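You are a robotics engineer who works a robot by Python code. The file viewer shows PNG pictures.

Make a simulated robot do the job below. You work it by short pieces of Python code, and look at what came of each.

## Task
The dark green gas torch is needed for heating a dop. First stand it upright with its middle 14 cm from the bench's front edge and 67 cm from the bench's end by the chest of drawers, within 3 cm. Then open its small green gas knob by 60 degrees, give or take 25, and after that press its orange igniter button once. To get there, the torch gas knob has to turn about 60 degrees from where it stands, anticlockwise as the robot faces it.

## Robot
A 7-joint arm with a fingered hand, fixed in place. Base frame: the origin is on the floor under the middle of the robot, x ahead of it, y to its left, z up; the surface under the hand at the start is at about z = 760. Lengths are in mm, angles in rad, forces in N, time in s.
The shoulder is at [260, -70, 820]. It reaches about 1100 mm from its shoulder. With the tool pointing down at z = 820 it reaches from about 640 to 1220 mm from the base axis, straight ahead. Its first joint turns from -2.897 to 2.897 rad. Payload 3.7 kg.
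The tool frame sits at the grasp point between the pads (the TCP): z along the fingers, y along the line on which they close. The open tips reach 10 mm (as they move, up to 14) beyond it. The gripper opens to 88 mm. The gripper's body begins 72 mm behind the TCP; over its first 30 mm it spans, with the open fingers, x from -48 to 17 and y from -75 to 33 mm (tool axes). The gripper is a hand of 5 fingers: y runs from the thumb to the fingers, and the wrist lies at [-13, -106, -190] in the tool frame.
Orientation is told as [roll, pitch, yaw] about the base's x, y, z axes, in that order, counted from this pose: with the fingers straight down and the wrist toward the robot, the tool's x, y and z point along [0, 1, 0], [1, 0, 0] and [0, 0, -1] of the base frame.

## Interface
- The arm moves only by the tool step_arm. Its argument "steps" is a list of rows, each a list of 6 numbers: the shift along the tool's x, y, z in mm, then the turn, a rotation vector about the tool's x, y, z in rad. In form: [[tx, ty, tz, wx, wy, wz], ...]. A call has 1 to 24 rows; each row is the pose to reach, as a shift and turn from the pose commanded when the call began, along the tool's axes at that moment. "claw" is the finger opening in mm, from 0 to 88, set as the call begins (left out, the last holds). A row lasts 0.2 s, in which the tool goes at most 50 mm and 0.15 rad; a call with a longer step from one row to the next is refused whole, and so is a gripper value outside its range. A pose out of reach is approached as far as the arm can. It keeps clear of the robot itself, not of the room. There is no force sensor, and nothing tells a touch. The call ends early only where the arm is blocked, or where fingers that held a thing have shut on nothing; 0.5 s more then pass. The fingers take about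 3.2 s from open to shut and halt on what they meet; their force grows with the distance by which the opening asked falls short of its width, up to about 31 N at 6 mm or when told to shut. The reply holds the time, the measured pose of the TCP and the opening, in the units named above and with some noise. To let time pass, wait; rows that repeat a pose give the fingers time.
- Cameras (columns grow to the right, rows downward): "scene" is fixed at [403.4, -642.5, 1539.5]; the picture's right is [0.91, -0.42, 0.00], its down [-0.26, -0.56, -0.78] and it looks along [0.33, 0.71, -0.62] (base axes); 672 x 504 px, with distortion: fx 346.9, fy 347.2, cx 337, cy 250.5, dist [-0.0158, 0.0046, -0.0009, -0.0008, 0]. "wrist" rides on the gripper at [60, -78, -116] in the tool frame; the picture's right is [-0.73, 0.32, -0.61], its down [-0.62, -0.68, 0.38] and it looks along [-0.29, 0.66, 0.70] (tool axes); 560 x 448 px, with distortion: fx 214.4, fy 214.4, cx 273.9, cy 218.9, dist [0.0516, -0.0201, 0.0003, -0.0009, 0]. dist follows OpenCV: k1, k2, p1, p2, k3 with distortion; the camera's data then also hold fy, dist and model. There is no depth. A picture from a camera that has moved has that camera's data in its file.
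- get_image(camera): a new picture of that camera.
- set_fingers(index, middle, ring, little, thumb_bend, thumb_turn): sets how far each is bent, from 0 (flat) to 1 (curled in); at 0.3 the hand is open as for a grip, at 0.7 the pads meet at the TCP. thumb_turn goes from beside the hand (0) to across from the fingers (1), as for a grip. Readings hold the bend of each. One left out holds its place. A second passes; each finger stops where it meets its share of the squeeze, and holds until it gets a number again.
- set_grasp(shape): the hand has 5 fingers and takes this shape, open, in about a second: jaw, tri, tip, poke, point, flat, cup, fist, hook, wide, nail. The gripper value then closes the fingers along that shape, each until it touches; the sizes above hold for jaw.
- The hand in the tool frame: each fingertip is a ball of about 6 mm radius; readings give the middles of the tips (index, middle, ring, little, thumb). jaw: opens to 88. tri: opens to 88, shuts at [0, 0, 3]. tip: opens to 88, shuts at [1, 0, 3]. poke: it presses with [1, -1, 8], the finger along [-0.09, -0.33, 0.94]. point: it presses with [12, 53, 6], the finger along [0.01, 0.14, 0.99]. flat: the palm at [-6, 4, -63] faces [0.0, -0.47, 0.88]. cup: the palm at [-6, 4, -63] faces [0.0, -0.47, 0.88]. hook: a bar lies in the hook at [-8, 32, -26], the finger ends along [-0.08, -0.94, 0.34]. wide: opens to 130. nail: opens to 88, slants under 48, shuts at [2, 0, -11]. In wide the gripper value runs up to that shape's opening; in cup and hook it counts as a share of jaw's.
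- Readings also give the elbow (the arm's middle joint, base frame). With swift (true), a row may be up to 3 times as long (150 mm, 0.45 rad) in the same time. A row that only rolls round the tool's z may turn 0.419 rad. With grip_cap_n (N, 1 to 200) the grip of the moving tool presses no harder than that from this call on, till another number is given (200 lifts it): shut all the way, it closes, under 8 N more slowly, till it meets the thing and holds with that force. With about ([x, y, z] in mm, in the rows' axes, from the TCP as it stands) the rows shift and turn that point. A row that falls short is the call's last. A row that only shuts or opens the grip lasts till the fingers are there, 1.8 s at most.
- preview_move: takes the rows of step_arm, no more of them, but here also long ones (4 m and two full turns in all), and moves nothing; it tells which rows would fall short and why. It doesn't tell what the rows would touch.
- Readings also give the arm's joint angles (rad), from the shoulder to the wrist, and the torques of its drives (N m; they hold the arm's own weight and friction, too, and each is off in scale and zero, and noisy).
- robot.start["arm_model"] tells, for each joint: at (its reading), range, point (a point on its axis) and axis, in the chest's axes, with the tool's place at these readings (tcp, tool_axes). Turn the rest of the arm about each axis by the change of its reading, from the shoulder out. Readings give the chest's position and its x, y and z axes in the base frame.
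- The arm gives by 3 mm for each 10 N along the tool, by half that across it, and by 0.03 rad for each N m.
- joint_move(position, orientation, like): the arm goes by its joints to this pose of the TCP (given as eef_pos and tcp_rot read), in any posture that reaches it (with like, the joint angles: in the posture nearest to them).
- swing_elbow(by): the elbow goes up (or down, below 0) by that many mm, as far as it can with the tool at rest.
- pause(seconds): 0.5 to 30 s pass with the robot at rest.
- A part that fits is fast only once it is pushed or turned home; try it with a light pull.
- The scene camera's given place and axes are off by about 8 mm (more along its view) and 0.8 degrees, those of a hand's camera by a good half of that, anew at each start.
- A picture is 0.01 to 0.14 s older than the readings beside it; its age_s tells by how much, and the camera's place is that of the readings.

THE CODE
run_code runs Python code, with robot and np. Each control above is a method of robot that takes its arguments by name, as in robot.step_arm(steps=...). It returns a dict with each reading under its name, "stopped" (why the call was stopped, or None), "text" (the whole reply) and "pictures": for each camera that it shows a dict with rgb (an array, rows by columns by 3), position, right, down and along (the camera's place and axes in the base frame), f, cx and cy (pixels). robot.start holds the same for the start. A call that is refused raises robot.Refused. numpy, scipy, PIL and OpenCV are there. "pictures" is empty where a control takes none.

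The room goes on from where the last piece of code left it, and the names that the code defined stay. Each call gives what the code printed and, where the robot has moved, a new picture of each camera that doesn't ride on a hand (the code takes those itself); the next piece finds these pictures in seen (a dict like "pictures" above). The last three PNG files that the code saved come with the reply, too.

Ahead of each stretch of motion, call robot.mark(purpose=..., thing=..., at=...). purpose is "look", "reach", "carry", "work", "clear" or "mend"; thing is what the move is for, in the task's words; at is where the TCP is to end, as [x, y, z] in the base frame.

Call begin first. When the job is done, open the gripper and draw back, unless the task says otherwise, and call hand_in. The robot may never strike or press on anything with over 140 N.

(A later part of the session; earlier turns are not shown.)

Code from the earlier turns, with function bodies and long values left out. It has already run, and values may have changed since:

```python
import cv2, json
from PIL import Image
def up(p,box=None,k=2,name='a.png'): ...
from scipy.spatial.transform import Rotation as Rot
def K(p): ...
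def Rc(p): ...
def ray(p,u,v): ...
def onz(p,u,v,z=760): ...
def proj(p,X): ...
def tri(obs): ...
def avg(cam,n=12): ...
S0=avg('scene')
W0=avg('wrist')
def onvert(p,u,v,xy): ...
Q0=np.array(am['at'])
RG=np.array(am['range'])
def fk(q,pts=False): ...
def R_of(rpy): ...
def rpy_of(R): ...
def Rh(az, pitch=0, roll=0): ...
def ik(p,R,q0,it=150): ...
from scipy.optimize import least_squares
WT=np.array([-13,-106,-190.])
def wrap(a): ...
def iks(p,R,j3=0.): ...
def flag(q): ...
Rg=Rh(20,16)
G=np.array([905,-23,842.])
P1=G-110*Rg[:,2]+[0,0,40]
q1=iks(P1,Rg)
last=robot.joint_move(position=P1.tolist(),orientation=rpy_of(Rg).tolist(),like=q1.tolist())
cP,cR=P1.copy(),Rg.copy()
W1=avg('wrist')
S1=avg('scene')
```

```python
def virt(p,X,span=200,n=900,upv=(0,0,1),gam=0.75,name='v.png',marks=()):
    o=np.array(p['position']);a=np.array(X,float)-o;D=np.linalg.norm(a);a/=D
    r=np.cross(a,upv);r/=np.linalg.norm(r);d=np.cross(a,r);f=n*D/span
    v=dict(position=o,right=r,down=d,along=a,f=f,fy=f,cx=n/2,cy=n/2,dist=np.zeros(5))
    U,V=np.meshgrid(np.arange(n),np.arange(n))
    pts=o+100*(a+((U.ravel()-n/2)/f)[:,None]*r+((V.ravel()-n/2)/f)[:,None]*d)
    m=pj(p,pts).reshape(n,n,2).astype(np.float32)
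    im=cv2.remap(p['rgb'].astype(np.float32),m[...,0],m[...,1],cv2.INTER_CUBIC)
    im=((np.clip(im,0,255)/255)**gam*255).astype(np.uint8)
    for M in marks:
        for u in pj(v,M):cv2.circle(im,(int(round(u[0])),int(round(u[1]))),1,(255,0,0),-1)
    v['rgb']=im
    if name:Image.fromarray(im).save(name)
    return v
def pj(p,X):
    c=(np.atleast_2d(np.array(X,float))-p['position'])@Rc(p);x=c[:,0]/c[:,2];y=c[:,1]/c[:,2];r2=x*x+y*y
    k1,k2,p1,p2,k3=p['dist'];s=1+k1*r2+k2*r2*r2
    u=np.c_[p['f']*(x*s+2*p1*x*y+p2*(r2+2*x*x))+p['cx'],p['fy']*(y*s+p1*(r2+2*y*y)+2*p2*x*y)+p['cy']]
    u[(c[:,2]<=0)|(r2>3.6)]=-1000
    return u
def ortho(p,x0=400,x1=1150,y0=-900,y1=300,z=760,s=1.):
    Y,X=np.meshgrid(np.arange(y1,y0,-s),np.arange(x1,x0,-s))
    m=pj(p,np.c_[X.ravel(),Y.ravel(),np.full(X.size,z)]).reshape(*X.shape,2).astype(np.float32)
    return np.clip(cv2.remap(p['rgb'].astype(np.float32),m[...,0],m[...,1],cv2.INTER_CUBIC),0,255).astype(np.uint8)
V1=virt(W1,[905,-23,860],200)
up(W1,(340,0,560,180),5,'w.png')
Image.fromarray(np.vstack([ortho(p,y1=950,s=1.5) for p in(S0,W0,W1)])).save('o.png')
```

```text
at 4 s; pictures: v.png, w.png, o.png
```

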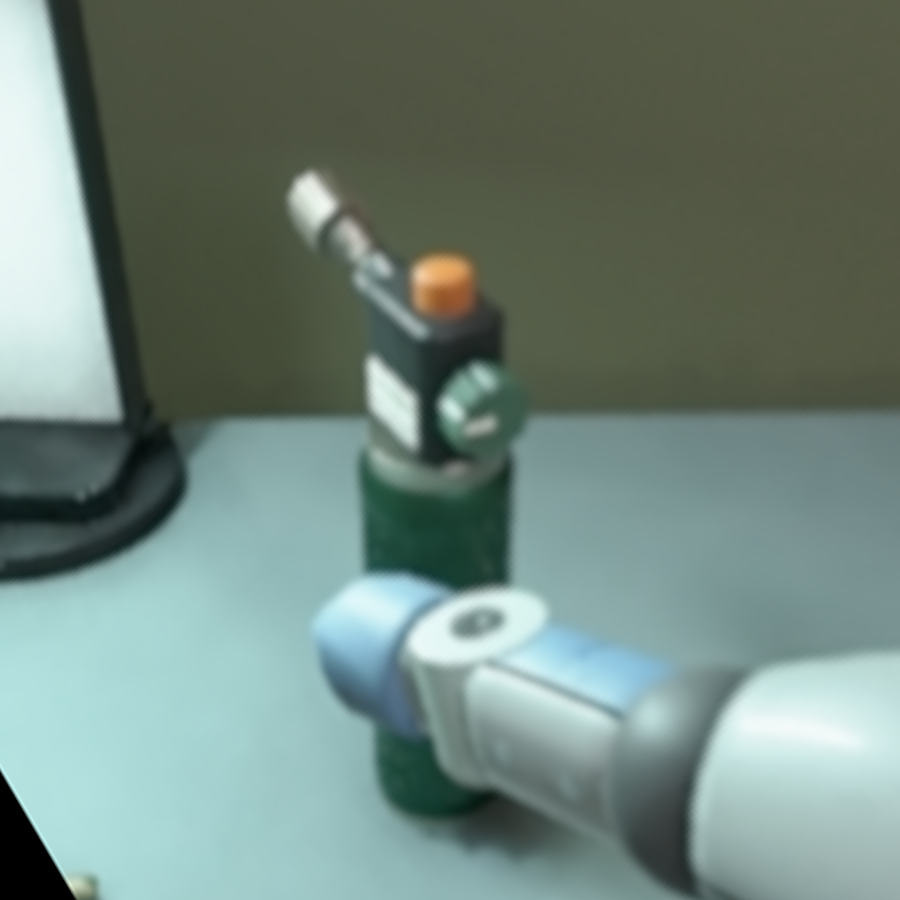

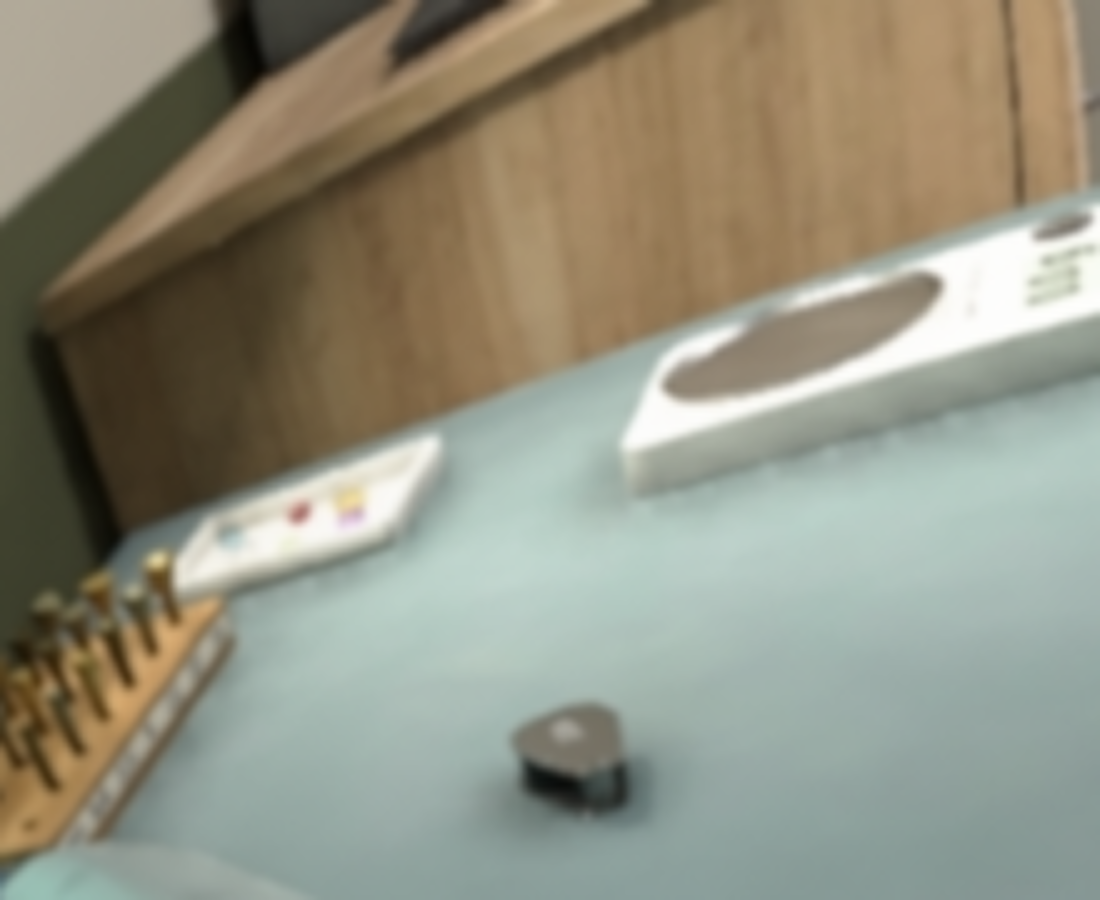

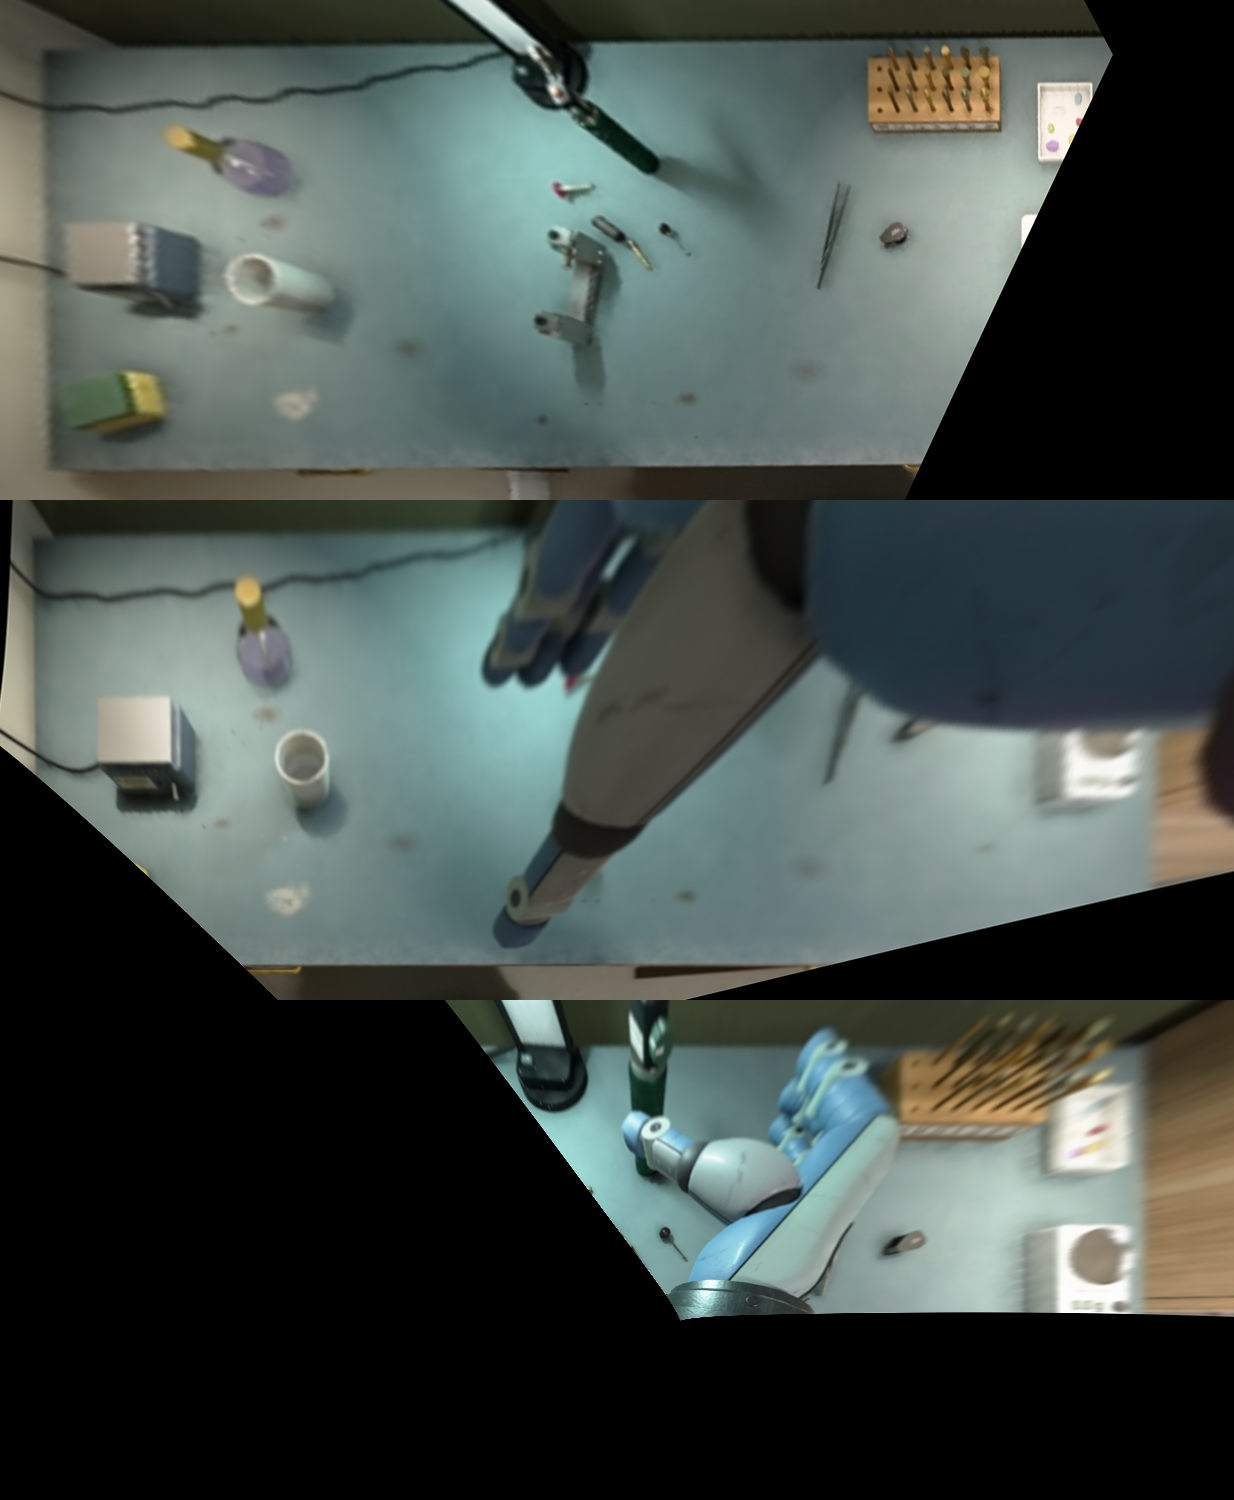

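```python
def pose(r):return np.array(r['eef_pos']),R_of(r['tcp_rot'])
def tips(r):p,R=pose(r);return p+np.array(r['fingertips'])@R.T
p,R=pose(last);print((W1['position']-p)@R,R.T@Rc(W1))
p0,R0=pose(robot.start);print((W0['position']-p0)@R0,R0.T@Rc(W0))
def ball(p,c,r):
    a=c-p['position'];a/=np.linalg.norm(a);return circ(c,a,r)
def circ(c,a,r,n=40):
    a=np.array(a,float);u=np.cross(a,[0.1,0.9,0.3]);u/=np.linalg.norm(u);v=np.cross(a,u);t=np.linspace(0,2*np.pi,n)
    return np.array(c)+r*(np.outer(np.cos(t),u)+np.outer(np.sin(t),v))
def zoom(p,box,k,name,marks=(),gam=0.8):
    im=np.clip(p['rgb'][box[1]:box[3],box[0]:box[2]],0,255).astype(np.float32)
    im=cv2.resize(im,None,fx=k,fy=k,interpolation=cv2.INTER_CUBIC);im=((np.clip(im,0,255)/255)**gam*255).astype(np.uint8)
    for M in marks:
        for u in (pj(p,M)-box[:2]+.5)*k-.5:cv2.circle(im,(int(round(u[0])),int(round(u[1]))),1,(255,0,0),-1)
    Image.fromarray(im).save(name)
r1=last
zoom(W1,(215,180,345,365),6,'w.png',[ball(W1,c,6) for c in tips(last)])
zoom(S1,(345,240,425,325),12,'s.png',[ball(S1,c,6) for c in tips(last)])
print('btn',tri([(S0,404.1,257.2),(V1,443,268)]))
print('noz',tri([(S0,412.6,248.6),(V1,316,203)]))
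print('knob',tri([(S0,400.5,266.3),(V1,491,416)]))
```

```text
[  59.898  -77.672 -116.825] [[-0.726 -0.624 -0.291]
 [ 0.323 -0.682  0.656]
 [-0.607  0.382  0.697]]
[  58.762  -79.324 -117.238] [[-0.726 -0.624 -0.289]
 [ 0.325 -0.682  0.655]
 [-0.606  0.382  0.698]]
btn (array([903.151, -21.969, 904.013]), [array([ 0.033, -0.276]), array([2.073, 3.478])])
noz (array([953.439,   7.29 , 898.248]), [array([-0.001, -0.276]), array([2.068, 2.909])])
knob (array([888.263, -30.592, 879.711]), [array([-0.055,  0.193]), array([-1.259, -2.609])])
at 4 s; pictures: w.png, s.png
```

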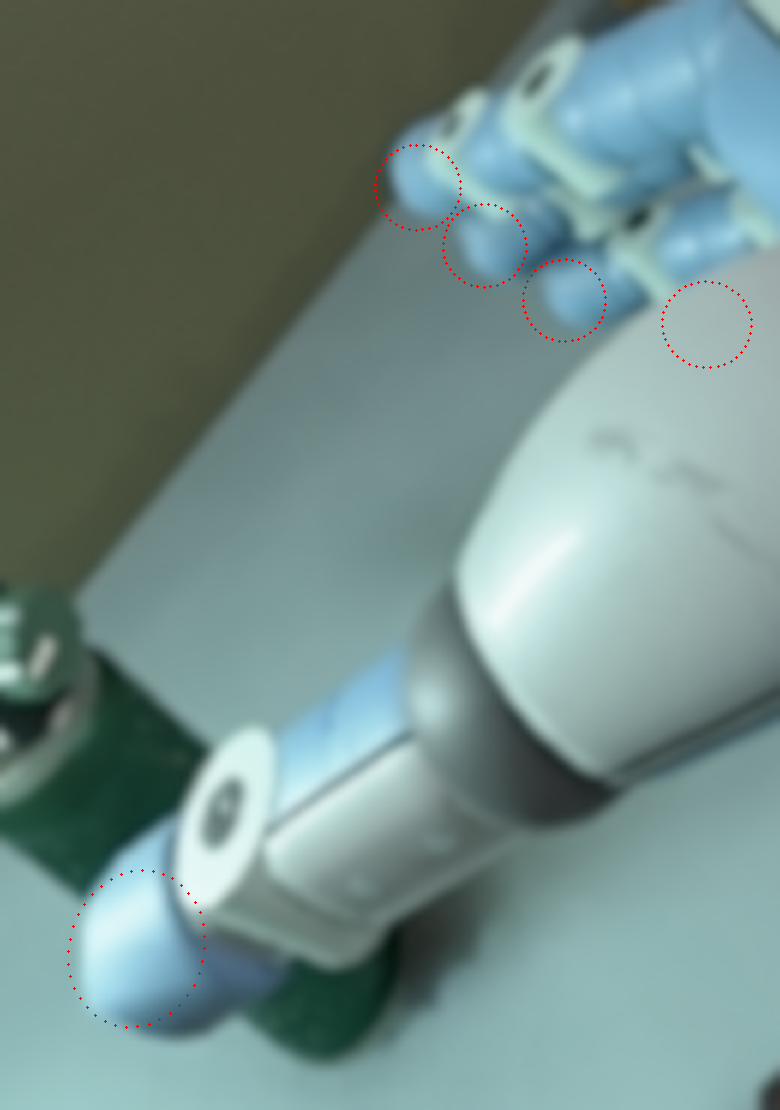

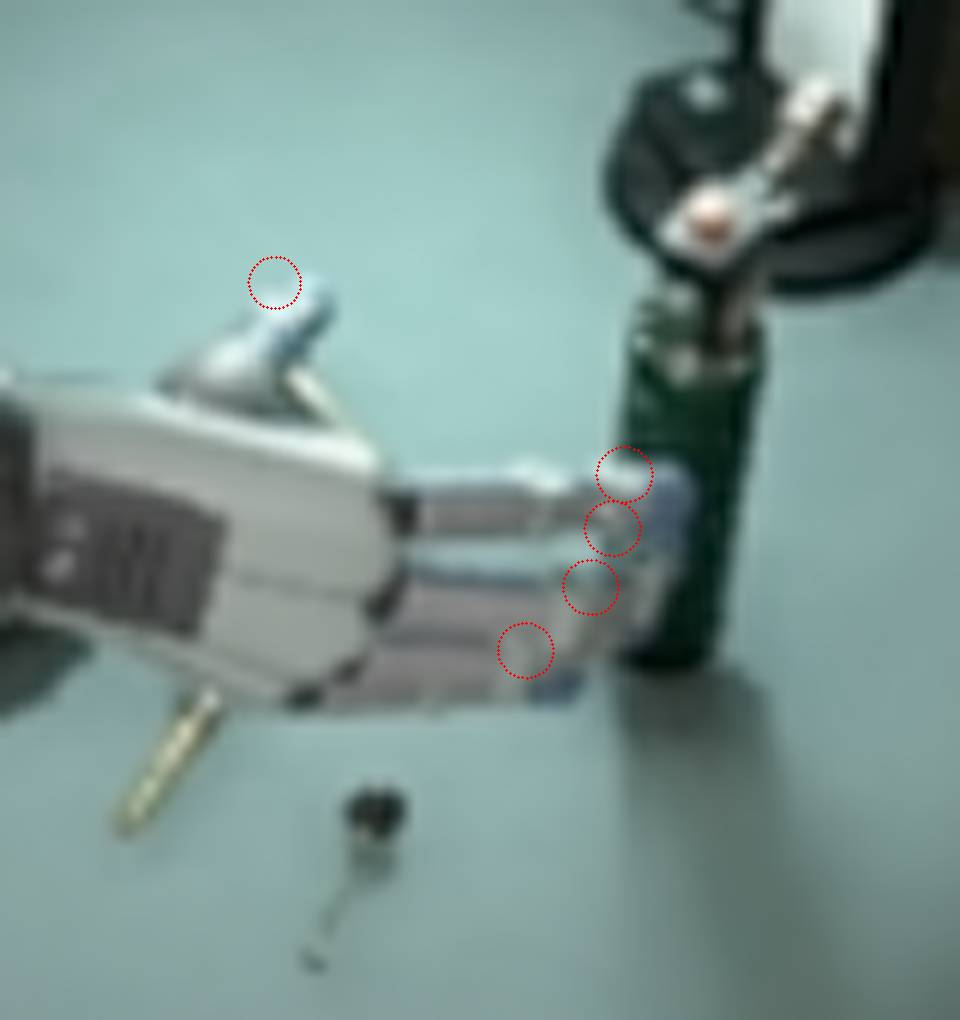

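```python
def patches(lst,name,h=10,k=14,cols=6):
    T=[]
    for p,u,v in lst:
        n=2*h*k;M=np.array([[1/k,0,u-h],[0,1/k,v-h]])
        im=cv2.warpAffine(p['rgb'].astype(np.float32),M,(n,n),flags=cv2.INTER_CUBIC|cv2.WARP_INVERSE_MAP)
        im=((np.clip(im,0,255)/255)**.8*255).astype(np.uint8)
        cv2.drawMarker(im,(n//2,n//2),(255,0,0),cv2.MARKER_CROSS,2*k,1);cv2.putText(im,f'{u:.1f},{v:.1f}',(3,14),0,.5,(255,255,0),1);T.append(im)
    while len(T)%cols:T.append(T[0]*0)
    Image.fromarray(np.vstack([np.hstack(T[i:i+cols]) for i in range(0,len(T),cols)])).save(name)
L=[(S0,375.8,307.2),(W1,349,367.5),(S0,370.5,319.5),(W1,407,358.5),(S0,449,410),(W1,453,145.5),(S0,403.4,247.2),(W1,135.5,406.5),(S0,638,262),(W1,223,42),(S0,580,489),(W1,409.8,102.7),(S0,521,493),(W1,465,89),(S0,404.1,257.2),(W1,*pj(W1,V1['position']+100*ray(V1,443,268))[0]),(S0,392,382.5),(W1,519,205),(W0,376,334),(S0,622,492),(W1,385.7,107),(S0,572,419),(W1,371.5,113)]
patches(L,'p.png',k=11)
```

```text
at 4 s; pictures: p.png
```

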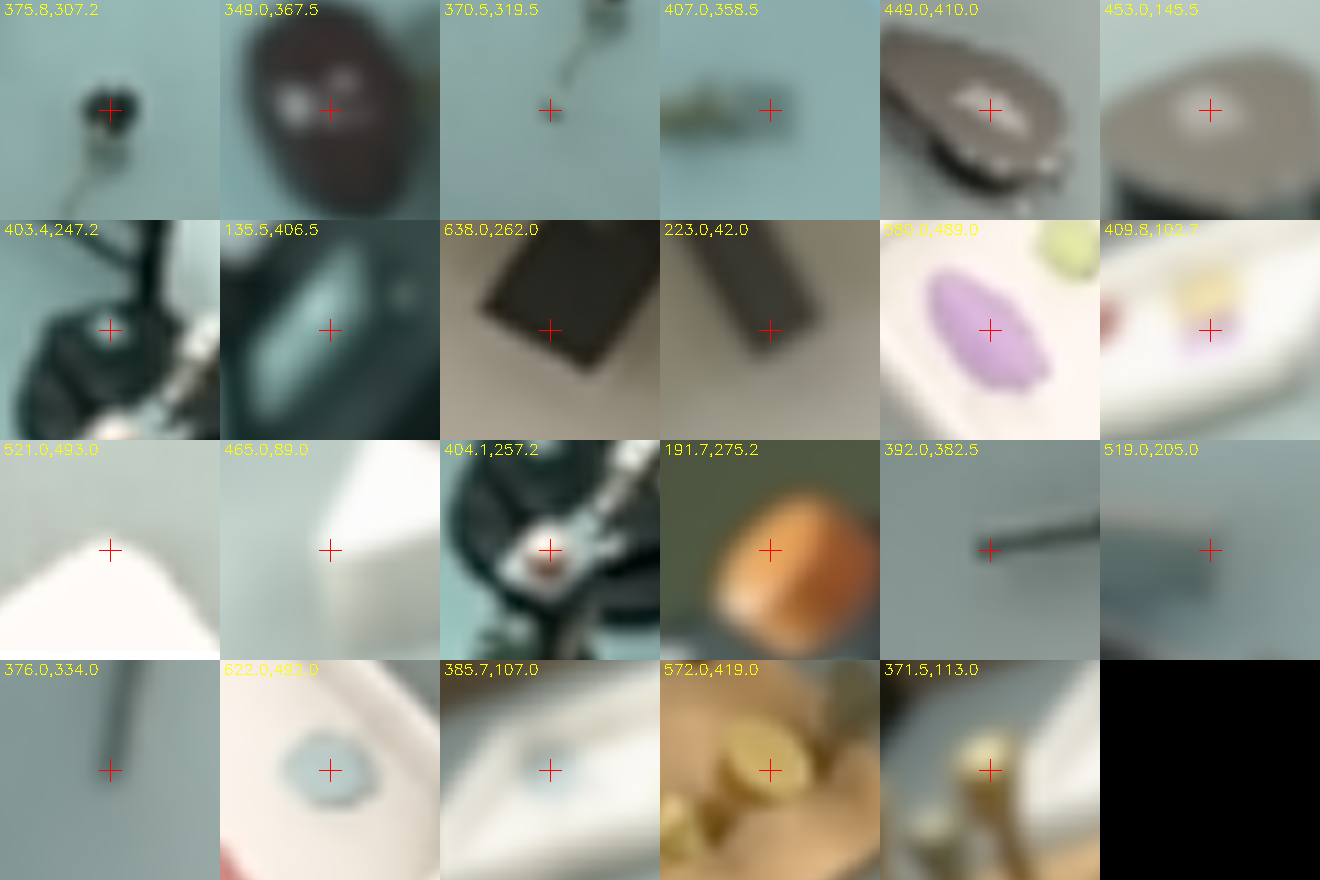

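```python
from scipy.ndimage import map_coordinates,gaussian_filter1d
def samp(p,X):
    u=pj(p,X);return np.stack([map_coordinates(p['rgb'][...,c],[u[:,1],u[:,0]],order=1) for c in range(3)],-1)
def edge(p,X,n,w=18,l=12):
    X=np.array(X,float);n=np.array(n,float);t=np.cross(n,[0,0,1]);s=np.arange(-w,w,.25)
    pr=np.mean([samp(p,X+a*t+s[:,None]*n) for a in np.linspace(-l,l,9)],0)
    g=np.linalg.norm(gaussian_filter1d(pr,6,axis=0,order=1),axis=1);i=g.argmax();g=np.clip(g-.6*g[i],0,None)
    return X+n*(g@s/g.sum())
LN=[]
for nm,p,ax,c,ts in[('back',S0,0,1085,[700,550,400,-50,-150,-280,-600]),('back',W0,0,1097,[800,700,500,400]),('back',W1,0,1080,[-90,-150,-200]),('front',S0,0,451,[750,600,300,0,-150,-300]),('front',W0,0,453,[450,350,250,100,-50,-200]),('left',S0,1,878,[500,650,850,1020]),('left',W0,1,897,[850,930,1060]),('right',W0,1,-778,[610,650]),('right',W1,1,-764,[850,880,1055])]:
    o=[]
    for t in ts:
        X=edge(p,[c,t,760] if ax==0 else [t,c,760],np.eye(3)[ax]);LN.append((nm,p,pj(p,X)[0]));o.append(X[ax])
    print(nm,np.array(o))
def oq(p,u,v):return (p,*pj(p,[1150-1.5*(v%500),950-1.5*u,760])[0])
FT=[([oq(S0,*a),oq(W0,*b)],True,1.) for a,b in[((273,222),(266,715)),((231,329),(222,823)),((294,404),(287,899)),((409,347),(402,843)),((687,398),(686,896)),((807,370),(808,866))]]
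FT+=[(o,False,s) for o,s in[([(S0,375.8,307.2),(W1,349.5,367.5)],.7),([(S0,370.5,319.5),(W1,407,358.5)],1),([(S0,449,410),(W1,453,145.5)],.5),([(S0,403.4,247.2),(W1,133.5,406.5)],1),([(S0,636.5,263),(W1,224.8,42.8)],.7),([(S0,579.8,489),(W1,409.8,102.7)],.5),([(S0,521,492),(W1,464.3,89.3)],1),([(S0,404.1,256.8),(W1,191.6,275.3)],.5),([(S0,391,382.2),(W1,519.7,206),(W0,375.7,335)],1.5),([(S0,622,492),(W1,385.7,107)],.7),([(S0,571.8,418),(W1,371.3,111.5)],.5)]]
tp=tips(r1)
def zw(x,y):return np.array([215+(x+.5)/6-.5,180+(y+.5)/6-.5])
def zs(x,y):return np.array([345+(x+.5)/12-.5,240+(y+.5)/12-.5])
KN=[(W1,tp[0],zw(432,172),.7),(W1,tp[1],zw(499,236),.7),(W1,tp[2],zw(583,287),.7),(W1,tp[4],zw(150,947),1.5),(S1,tp[0],zs(664,492),.7),(S1,tp[4],zs(305,303),.7)]
def iss(p):return p['f']>300
def cor(p,c):
    q=dict(p);R=Rc(p);q['position']=p['position']+R@c[:3];R=R@Rot.from_rotvec(c[3:6]).as_matrix();q['right'],q['down'],q['along']=R.T;return q
def BA():
    global CS,CW,XB,EB
    names=['back','front','left','right'];X0=np.array([tri(o)[0] for o,_,_ in FT])
    def res(x):
        cache={}
        def C(p):
            if id(p) not in cache:cache[id(p)]=cor(p,x[:6] if iss(p) else x[6:12])
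            return cache[id(p)]
        z=x[12];X=x[17:].reshape(-1,3)
        r=[x[:3]/[5,5,9],x[3:6]/.009,x[6:9]/[3,3,5],x[9:12]/.005,[(z-760)/3]]
        for (o,fl,s),Y in zip(FT,X):
            for p,u,v in o:r.append((pj(C(p),Y)[0]-[u,v])/s)
            if fl:r.append([(Y[2]-z)*3])
        for p,Y,u,s in KN:r.append((pj(C(p),Y)[0]-u)/s)
        for nm,p,u in LN:
            i=names.index(nm);Y=onz(C(p),*u,z);ax=i//2;Y[ax]=x[13+i];a=pj(C(p),[Y,Y+np.eye(3)[1-ax]]);t=a[1]-a[0];t/=np.linalg.norm(t);e=a[0]-u;r.append([(t[0]*e[1]-t[1]*e[0])/.7])
        return np.concatenate(r)
    r=least_squares(res,np.r_[np.zeros(12),760,1085,452,885,-770,X0.ravel()],loss='soft_l1',x_scale='jac')
    x=r.x;sd=np.sqrt(np.diag(np.linalg.inv(r.jac.T@r.jac)));CS,CW=x[:6],x[6:12];XB=x[17:].reshape(-1,3);EB=x[12:17]
    print('rms',r.fun.std(),np.abs(r.fun).max());print(CS,sd[:6]);print(CW,sd[6:12]);print(EB,sd[12:17])
BA();print(XB)
def C(p):return cor(p,CS if iss(p) else CW)
V1=virt(C(W1),[900,-23,840],200,n=1000)
```

```text
back [1079.145 1080.343 1082.467 1087.383 1088.564 1090.041 1093.824]
back [1097.146 1098.185 1099.476 1101.426]
back [1080.62  1080.328 1080.184]
front [446.037 447.251 449.548 451.163 451.778 452.982]
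front [452.841 453.097 453.061 451.446 451.116 451.313]
left [877.832 881.485 884.893 887.879]
left [899.438 900.084 901.719]
right [-779.384 -779.702]
right [-764.143 -763.781 -765.375]
code11:41: RuntimeWarning: invalid value encountered in divide
  i=names.index(nm);Y=onz(C(p),*u,z);ax=i//2;Y[ax]=x[13+i];a=pj(C(p),[Y,Y+np.eye(3)[1-ax]]);t=a[1]-a[0];t/=np.linalg.norm(t);e=a[0]-u;r.append([(t[0]*e[1]-t[1]*e[0])/.7])
rms 1.6897575083861012 19.484939049591617
[-5.651 -1.588  9.526  0.003  0.001  0.008] [3.339 3.131 3.663 0.003 0.003 0.003]
[-0.526  1.161  2.627 -0.004 -0.008 -0.001] [0.532 0.533 1.352 0.002 0.002 0.002]
[ 761.195 1081.307  449.289  895.254 -751.938] [1.688 2.74  1.205 2.825 6.457]
[[ 817.859  550.455  761.194]
 [ 658.867  615.797  761.196]
 [ 546.507  519.419  761.204]
 [ 629.601  348.761  761.187]
 [ 551.075  -70.012  761.201]
 [ 593.129 -248.991  761.181]
 [ 799.163  -44.012  769.378]
 [ 761.023  -76.175  766.267]
 [ 787.54  -388.221  778.133]
 [1016.09   141.311  790.541]
 [1142.92  -417.329 1099.554]
 [ 912.87  -617.449  775.466]
 [ 805.579 -573.32   782.66 ]
 [ 895.757  -19.311  908.356]
 [ 711.793 -268.397  765.917]
 [ 983.144 -655.299  771.409]
 [ 976.745 -527.178  827.091]]
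at 4 s; pictures: v.png
```

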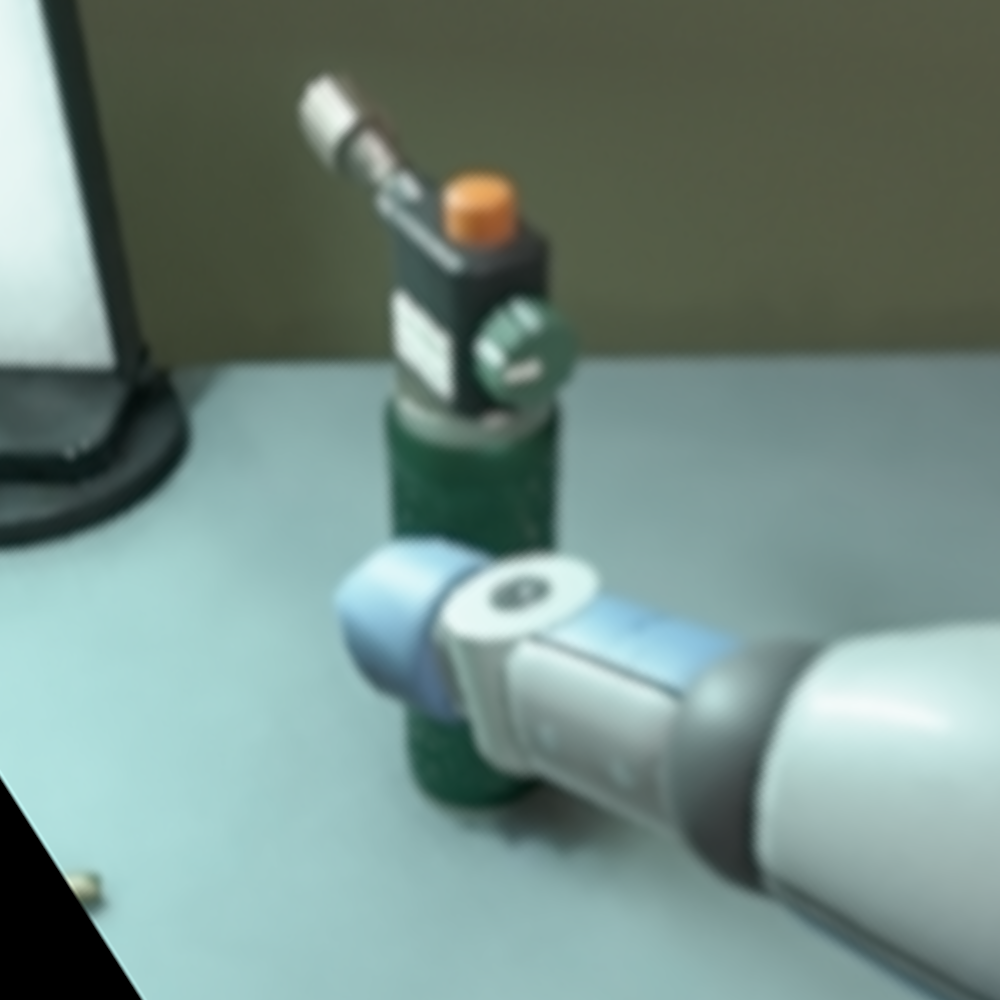

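```python
def BA(views,verbose=True):
    global CS,CW,XB,EB,CV
    names=['back','front','left','right'];X0=np.array([tri(o)[0] for o,_,_ in FT]);nv=len(views);ids=[id(v) for v in views]
    def res(x,raw=False):
        cache={}
        cv=x[17:17+6*nv].reshape(-1,6)
        def C(p):
            if id(p) not in cache:cache[id(p)]=cor(p,x[:6] if iss(p) else x[6:12]+cv[ids.index(id(p))])
            return cache[id(p)]
        z=x[12];X=x[17+6*nv:].reshape(-1,3)
        r=[x[:3]/[5,5,9],x[3:6]/.009,x[6:9]/[3,3,5],x[9:12]/.005,[(z-760)/3],(cv/[.7,.7,.7,.002,.002,.002]).ravel()]
        for (o,fl,s),Y in zip(FT,X):
            r.append(np.concatenate([(proj(C(p),Y)[0]-[u,v])/s for p,u,v in o]+([[(Y[2]-z)*3]] if fl else [])))
        for p,Y,u,s in KN:r.append((proj(C(p) if iss(p) else cor(p,x[6:12]),Y)[0]-u)/s)
        l=[]
        for nm,p,u in LN:
            i=names.index(nm);Y=onz(C(p),*u,z);ax=i//2;Y[ax]=x[13+i];a=proj(C(p),[Y,Y+np.eye(3)[1-ax]]);t=a[1]-a[0];t/=np.linalg.norm(t);e=a[0]-u;l.append((t[0]*e[1]-t[1]*e[0])/.7)
        r.append(l)
        return r if raw else np.concatenate(r)
    r=least_squares(res,np.r_[np.zeros(12),760,1085,452,885,-770,np.zeros(6*nv),X0.ravel()],loss='soft_l1',x_scale='jac')
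    x=r.x;sd=np.sqrt(np.diag(np.linalg.inv(r.jac.T@r.jac)));CS,CW=x[:6],x[6:12];XB=x[17+6*nv:].reshape(-1,3);EB=x[12:17];CV=x[17:17+6*nv].reshape(-1,6)
    if verbose:
        for a in res(x,True):print(np.round(a,1))
    print('rms',r.fun.std(),np.abs(r.fun).max());print(CS,sd[:6]);print(CW,sd[6:12]);print(EB,sd[12:17]);print(CV)
BA([W0,W1]);print(XB[13])
```

```text
[-1.1 -0.3  1.1]
[0.3 0.1 0.9]
[-0.2  0.4  0.5]
[-0.6 -1.5 -0.3]
[0.4]
[-0.1  0.2 -0.1 -0.2 -0.4 -0.2 -0.2  0.1 -0.1 -0.  -0.  -0. ]
[-0.1 -0.   0.  -0.  -0. ]
[ 0.1 -0.  -0.   0.   0. ]
[ 0.4  0.2 -0.1  0.   0. ]
[-0.1 -0.2  0.1  0.  -0. ]
[ 0.2 -0.  -0.2  0.1  0. ]
[ 0.6 -0.6 -0.1  1.1 -0. ]
[ 0.2 -0.2  0.1  0. ]
[-0.5  0.2 -0.1 -0.1]
[ 0.2 -0.2  0.1  0.1]
[ 0.   0.3 -0.1 -0. ]
[ 0.  -0.1  0.1  0. ]
[ 0.2 -0.2  0.2  0.1]
[ 0.5 -0.4  0.5  0.2]
[-0.   0.3 -0.1 -0. ]
[ 0.  -0.1 -0.1  0.1  0.1  0.6]
[ 0.1 -0.1  0.1  0. ]
[ -0.7   1.2 -19.5  -0.4]
[0.3 0.4]
[ 0.4 -0.7]
[-0.4  0.4]
[-0.1 -0.5]
[-0.6 -0.1]
[-0.4 -0.4]
[ 0.2  0.3  0.2  0.2  0.1  0.1 -0.2  0.2 -0.  -0.2 -0.5 -0.1 -0.1 -0.2  0.1 -0.  -0.2 -0.2 -0.1 -0.3  0.  -0.4 -0.5  0.7  0.7  0.3 -0.   0.2  0.2  0.3 -0.2
 -0.1  0.3 -0.1  0.   0.1  0.1 -0.2]
rms 1.6241438347596937 19.546074118262027
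[-5.628 -1.733  9.582  0.003  0.     0.008] [3.396 3.176 3.874 0.003 0.003 0.003]
[-0.691  1.245  2.703 -0.003 -0.007 -0.001] [0.68  0.625 1.347 0.003 0.003 0.002]
[ 761.23  1080.94   449.144  894.883 -752.156] [1.802 3.054 1.364 3.647 7.555]
[[-0.06   0.116 -0.038 -0.    -0.001 -0.   ]
 [-0.108  0.047 -0.071 -0.    -0.    -0.   ]]
[895.642 -19.285 908.415]
at 4 s; pictures: none, as the robot has not moved
```

```python
FT.pop();BA([W0,W1],False)
Sc=C(S0);Wc=cor(W1,CW+CV[1])
Vr=virt(W1,[905,-23,860],200,name=None)
def rawpx(V,p,u,v):return pj(p,V['position']+100*ray(V,u,v))[0]
B0=tri([(Sc,404.1,256.8),(Wc,191.6,275.3)])[0]
N0=tri([(Sc,412.6,248.6),(Wc,*rawpx(Vr,W1,316,203))])[0]
K0=tri([(Sc,400.5,266.3),(Wc,*rawpx(Vr,W1,491,416))])[0]
print(B0,N0,K0,np.degrees(np.arctan2(*(N0-K0)[1::-1])),np.degrees(np.arctan2(*(N0-B0)[1::-1])),onz(Sc,400,292.3,EB[0]))
c=np.array([898.5,-17.8]);ez=np.array([0,0,1.])
M=[circ([*c,z],ez,16.5,60) for z in(761.2,810,862)]
V1=virt(Wc,[900,-23,840],200,n=1000,marks=M);VS=virt(Sc,[900,-23,840],200,n=1000,marks=M,name='s.png')
```

```text
rms 0.32811342397485604 1.4453739780183603
[-5.856 -1.839  9.513  0.003  0.001  0.008] [3.409 3.188 3.87  0.003 0.003 0.003]
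[-0.711  1.266  2.758 -0.003 -0.007 -0.001] [0.682 0.623 1.331 0.003 0.003 0.002]
[ 761.076 1081.336  449.217  895.132 -751.924] [1.787 3.051 1.358 3.632 7.534]
[[-0.076  0.127 -0.03  -0.    -0.001 -0.   ]
 [-0.094  0.032 -0.068 -0.     0.     0.   ]]
[895.696 -19.233 908.676] [945.396   8.903 902.22 ] [880.577 -28.103 885.137] 29.722953974323104 29.51525397486336 [902.659 -16.087 761.076]
at 4 s; pictures: v.png, s.png
```

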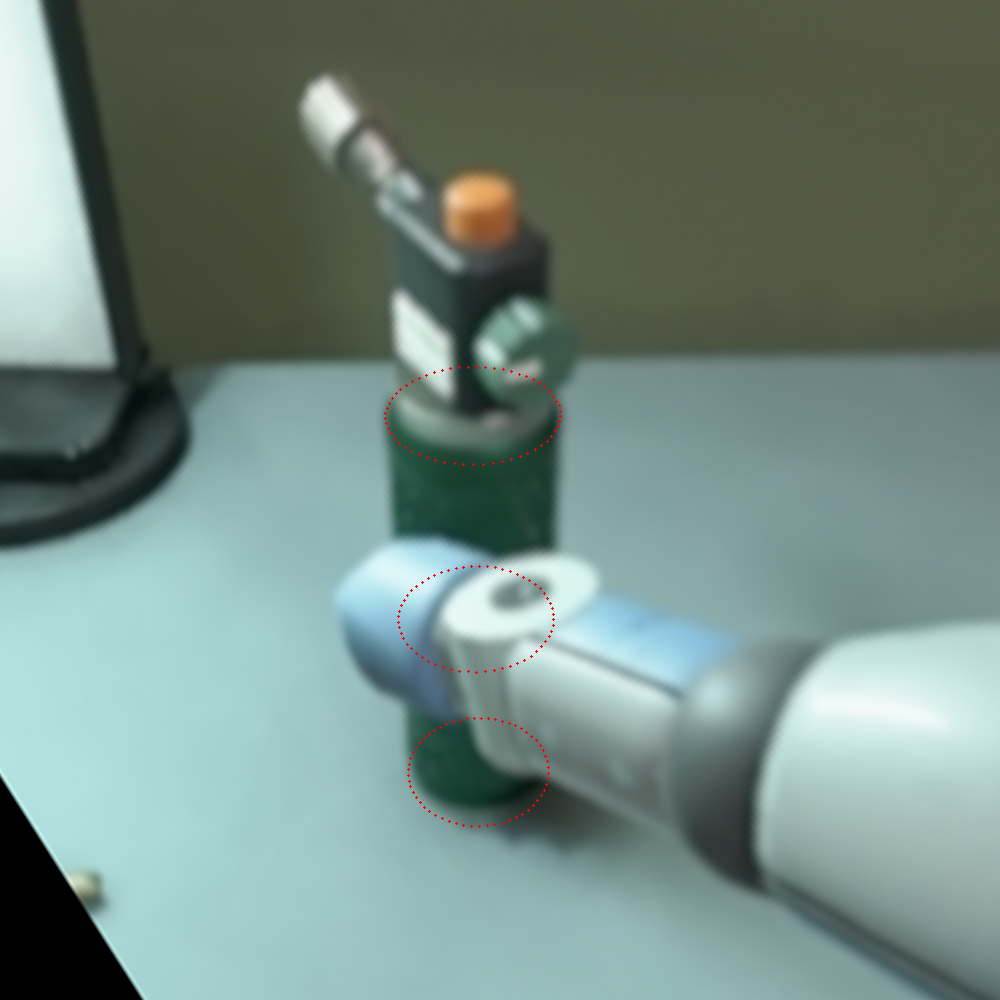

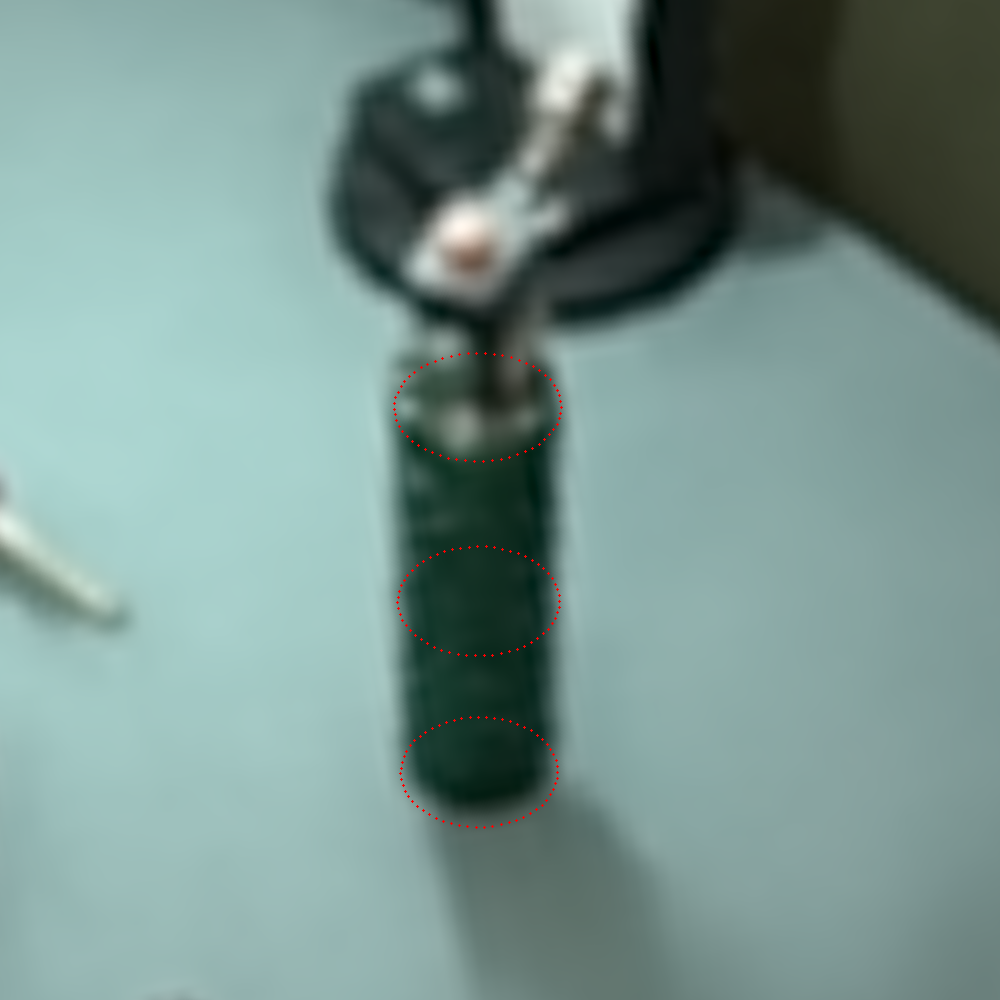

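```python
def rows_of(poses):
    return [np.r_[cR.T@(p-cP),Rot.from_matrix(cR.T@R).as_rotvec()].tolist() for p,R in poses]
def run(poses,**kw):
    global cP,cR,last
    last=robot.step_arm(steps=rows_of(poses),**kw)
    cP,cR=np.array(poses[-1][0],float),poses[-1][1].copy()
    p,R=pose(last);print(last['text'].split('chest position')[0],'stopped:',last['stopped'],'err',p-cP,Rot.from_matrix(R@cR.T).as_rotvec());return last
def slerp(A,B,t):return Rot.from_rotvec(t*Rot.from_matrix(B@A.T).as_rotvec()).as_matrix()@A
def ease(t):return .75*(t*t*(3-2*t))+.25*t
def bez(P,t):
    P=np.array(P,float)
    while len(P)>1:P=P[:-1]*(1-t)+P[1:]*t
    return P[0]
def path(ctrl,R,n):return [(bez([cP]+list(ctrl),ease(i/n)),slerp(cR,R,ease(i/n))) for i in range(1,n+1)]
Rg=Rh(29.6,14);G=np.array([*c,845])-5*Rg[:,2]
ps=path([G-40*Rg[:,2],G],Rg,8)
print(robot.preview_move(steps=rows_of(ps))['text'])
robot.mark(purpose='reach',thing='dark green gas torch',at=G.tolist())
r2=run(ps,claw=54)
W2=avg('wrist');S2=avg('scene')
up(W2,None,2,'w.png')
V2=virt(C(W2),[*c,860],160,n=1000,marks=M+[ball(C(W2),t,6) for t in tips(r2)])
virt(C(S2),[*c,850],200,n=800,name='s.png',marks=M+[ball(C(S2),t,6) for t in tips(r2)])
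print((tips(r2)-[*c,0])@Rh(29.6))
```

```text
every row is in reach
fingertips at the last pose, as now bent (base frame): [[921.0, -61.0, 851.0], [920.0, -63.0, 837.0], [914.0, -66.0, 824.0], [897.0, -74.0, 815.0], [870.0, 24.0, 846.0]]
time_s: 6.6
eef_pos: [894.0, -21.8, 844.5]
tcp_rot: [1.325, 0.002, -1.053]
width: 55.3
shape: jaw
bend: [0.45, 0.46, 0.45, 0.46, 0.45, 0.99]
fingertips: [[5.3, 33.0, 3.4], [-9.2, 33.3, 2.0], [-23.3, 34.4, 0.8], [-35.9, 35.1, -9.9], [-0.2, -33.9, 2.8]]
joint angles: [-0.099, 0.374, 0.019, 2.334, 0.314, -0.96, 1.283]
joint torques: [-0.45, -19.73, -0.16, -4.72, -0.15, -0.98, 0.06]
elbow: [466.2, -48.6, 1238.7]
joints allow a turn about the tool's z of: [5.411, -6.283]
 stopped: None err [-0.282 -1.604 -1.71 ] [0.001 0.002 0.001]
[[848.747  34.258  -1.262]
 [835.023  34.537  -6.148]
 [821.637  35.615 -10.742]
 [812.018  36.312 -24.185]
 [843.692 -32.65   -3.261]]
at 7 s; pictures: scene, w.png, v.png, s.png
```

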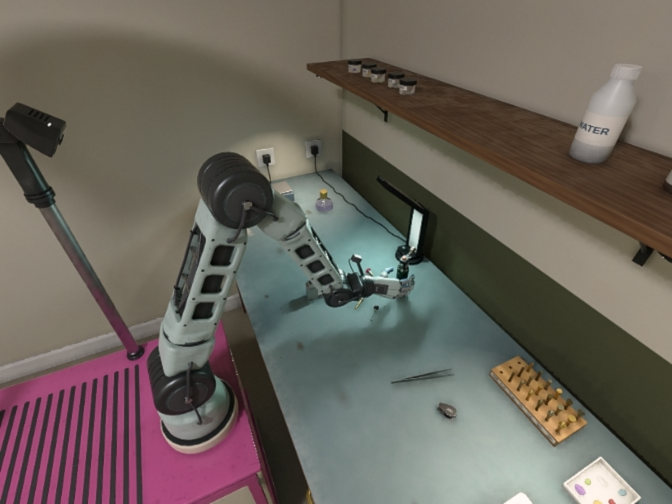

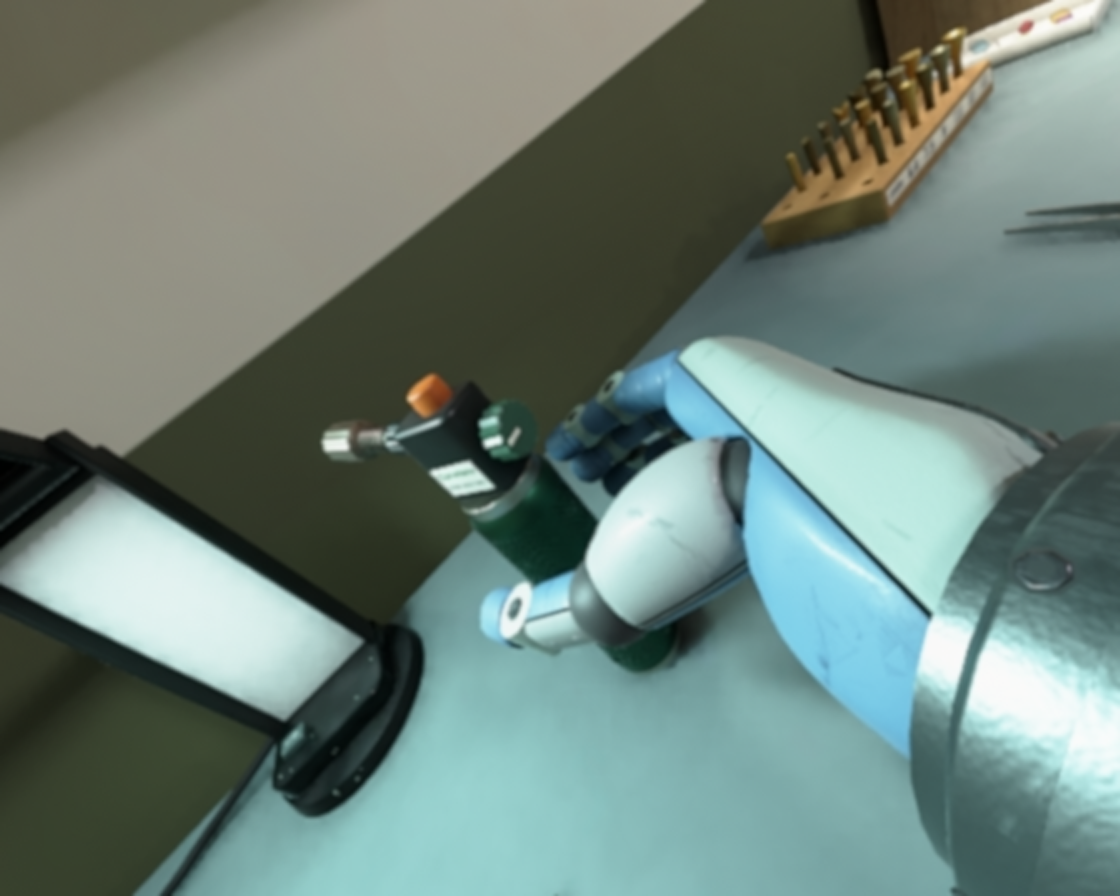

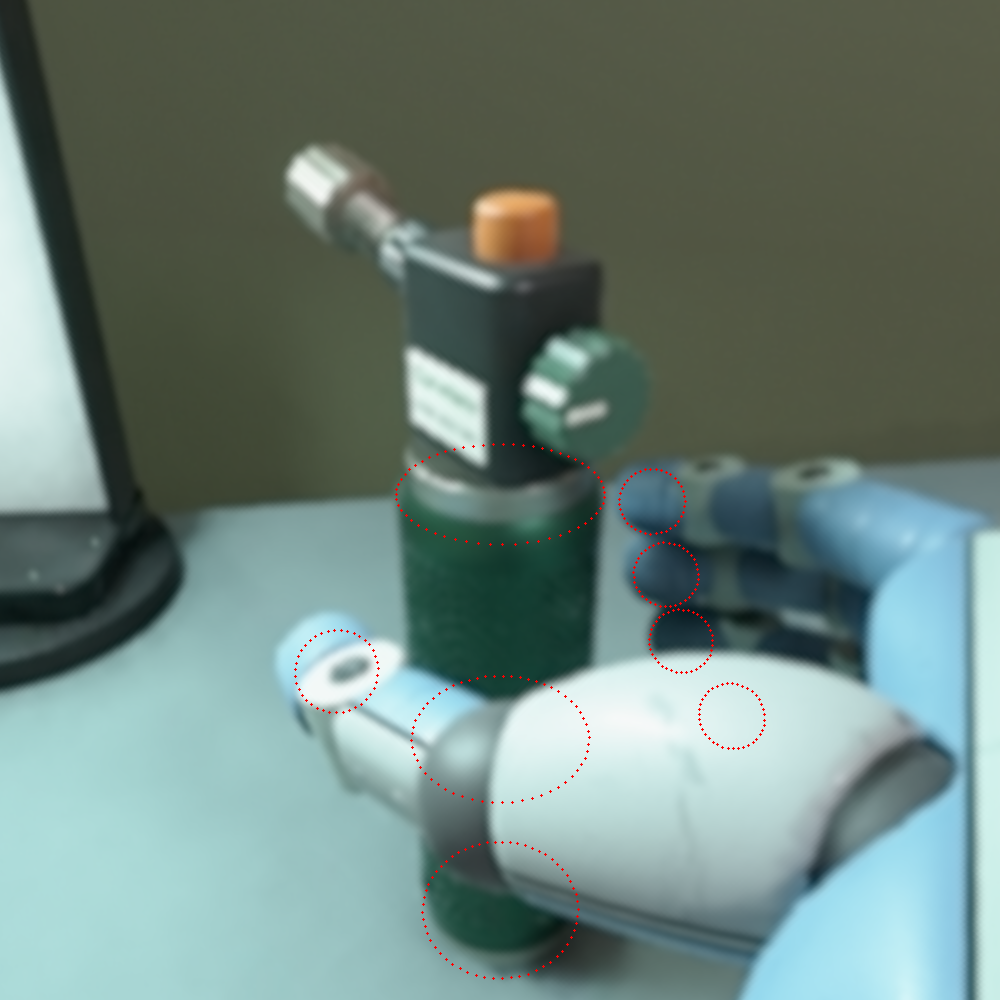

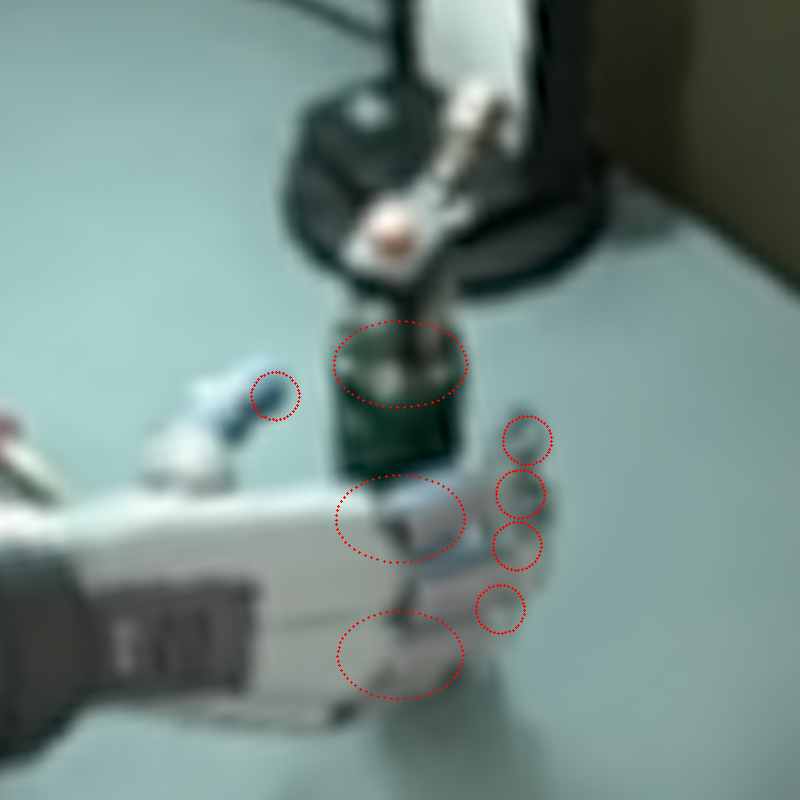

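```python
H=Rh(29.6);G2=cP+4*H[:,2]-0.8*H[:,1]
robot.mark(purpose='reach',thing='dark green gas torch',at=G2.tolist())
r3=run([(G2,Rg)]*2,claw=25,grip_cap_n=14)
W3=avg('wrist')
V3=virt(C(W3),[*c,860],160,n=1000,marks=M+[ball(C(W3),t,6) for t in tips(r3)])
print((tips(r3)-[*c,0])@H)
```

```text
time_s: 7.5
eef_pos: [897.9, -18.3, 846.3]
tcp_rot: [1.323, 0.0, -1.053]
width: 31.2
shape: jaw
bend: [0.57, 0.56, 0.59, 0.6, 0.55, 1.0]
fingertips: [[4.4, 20.7, 2.5], [-8.9, 21.0, 3.4], [-22.9, 19.2, 0.5], [-36.3, 19.5, -9.5], [-0.4, -22.6, 3.1]]
joint angles: [-0.103, 0.377, 0.021, 2.325, 0.321, -0.953, 1.276]
joint torques: [-1.09, -20.88, 0.38, -5.43, -0.09, -0.98, 0.01]
elbow: [470.8, -46.2, 1237.6]
joints allow a turn about the tool's z of: [5.411, -6.283]
 stopped: None err [ 0.536 -0.775  0.09 ] [-0.002  0.003  0.001]
[[849.952  20.834   2.759]
 [836.838  21.137   0.369]
 [823.977  19.344  -5.878]
 [813.439  19.66  -18.859]
 [845.152 -22.465   2.112]]
at 7 s; pictures: scene, v.png
```

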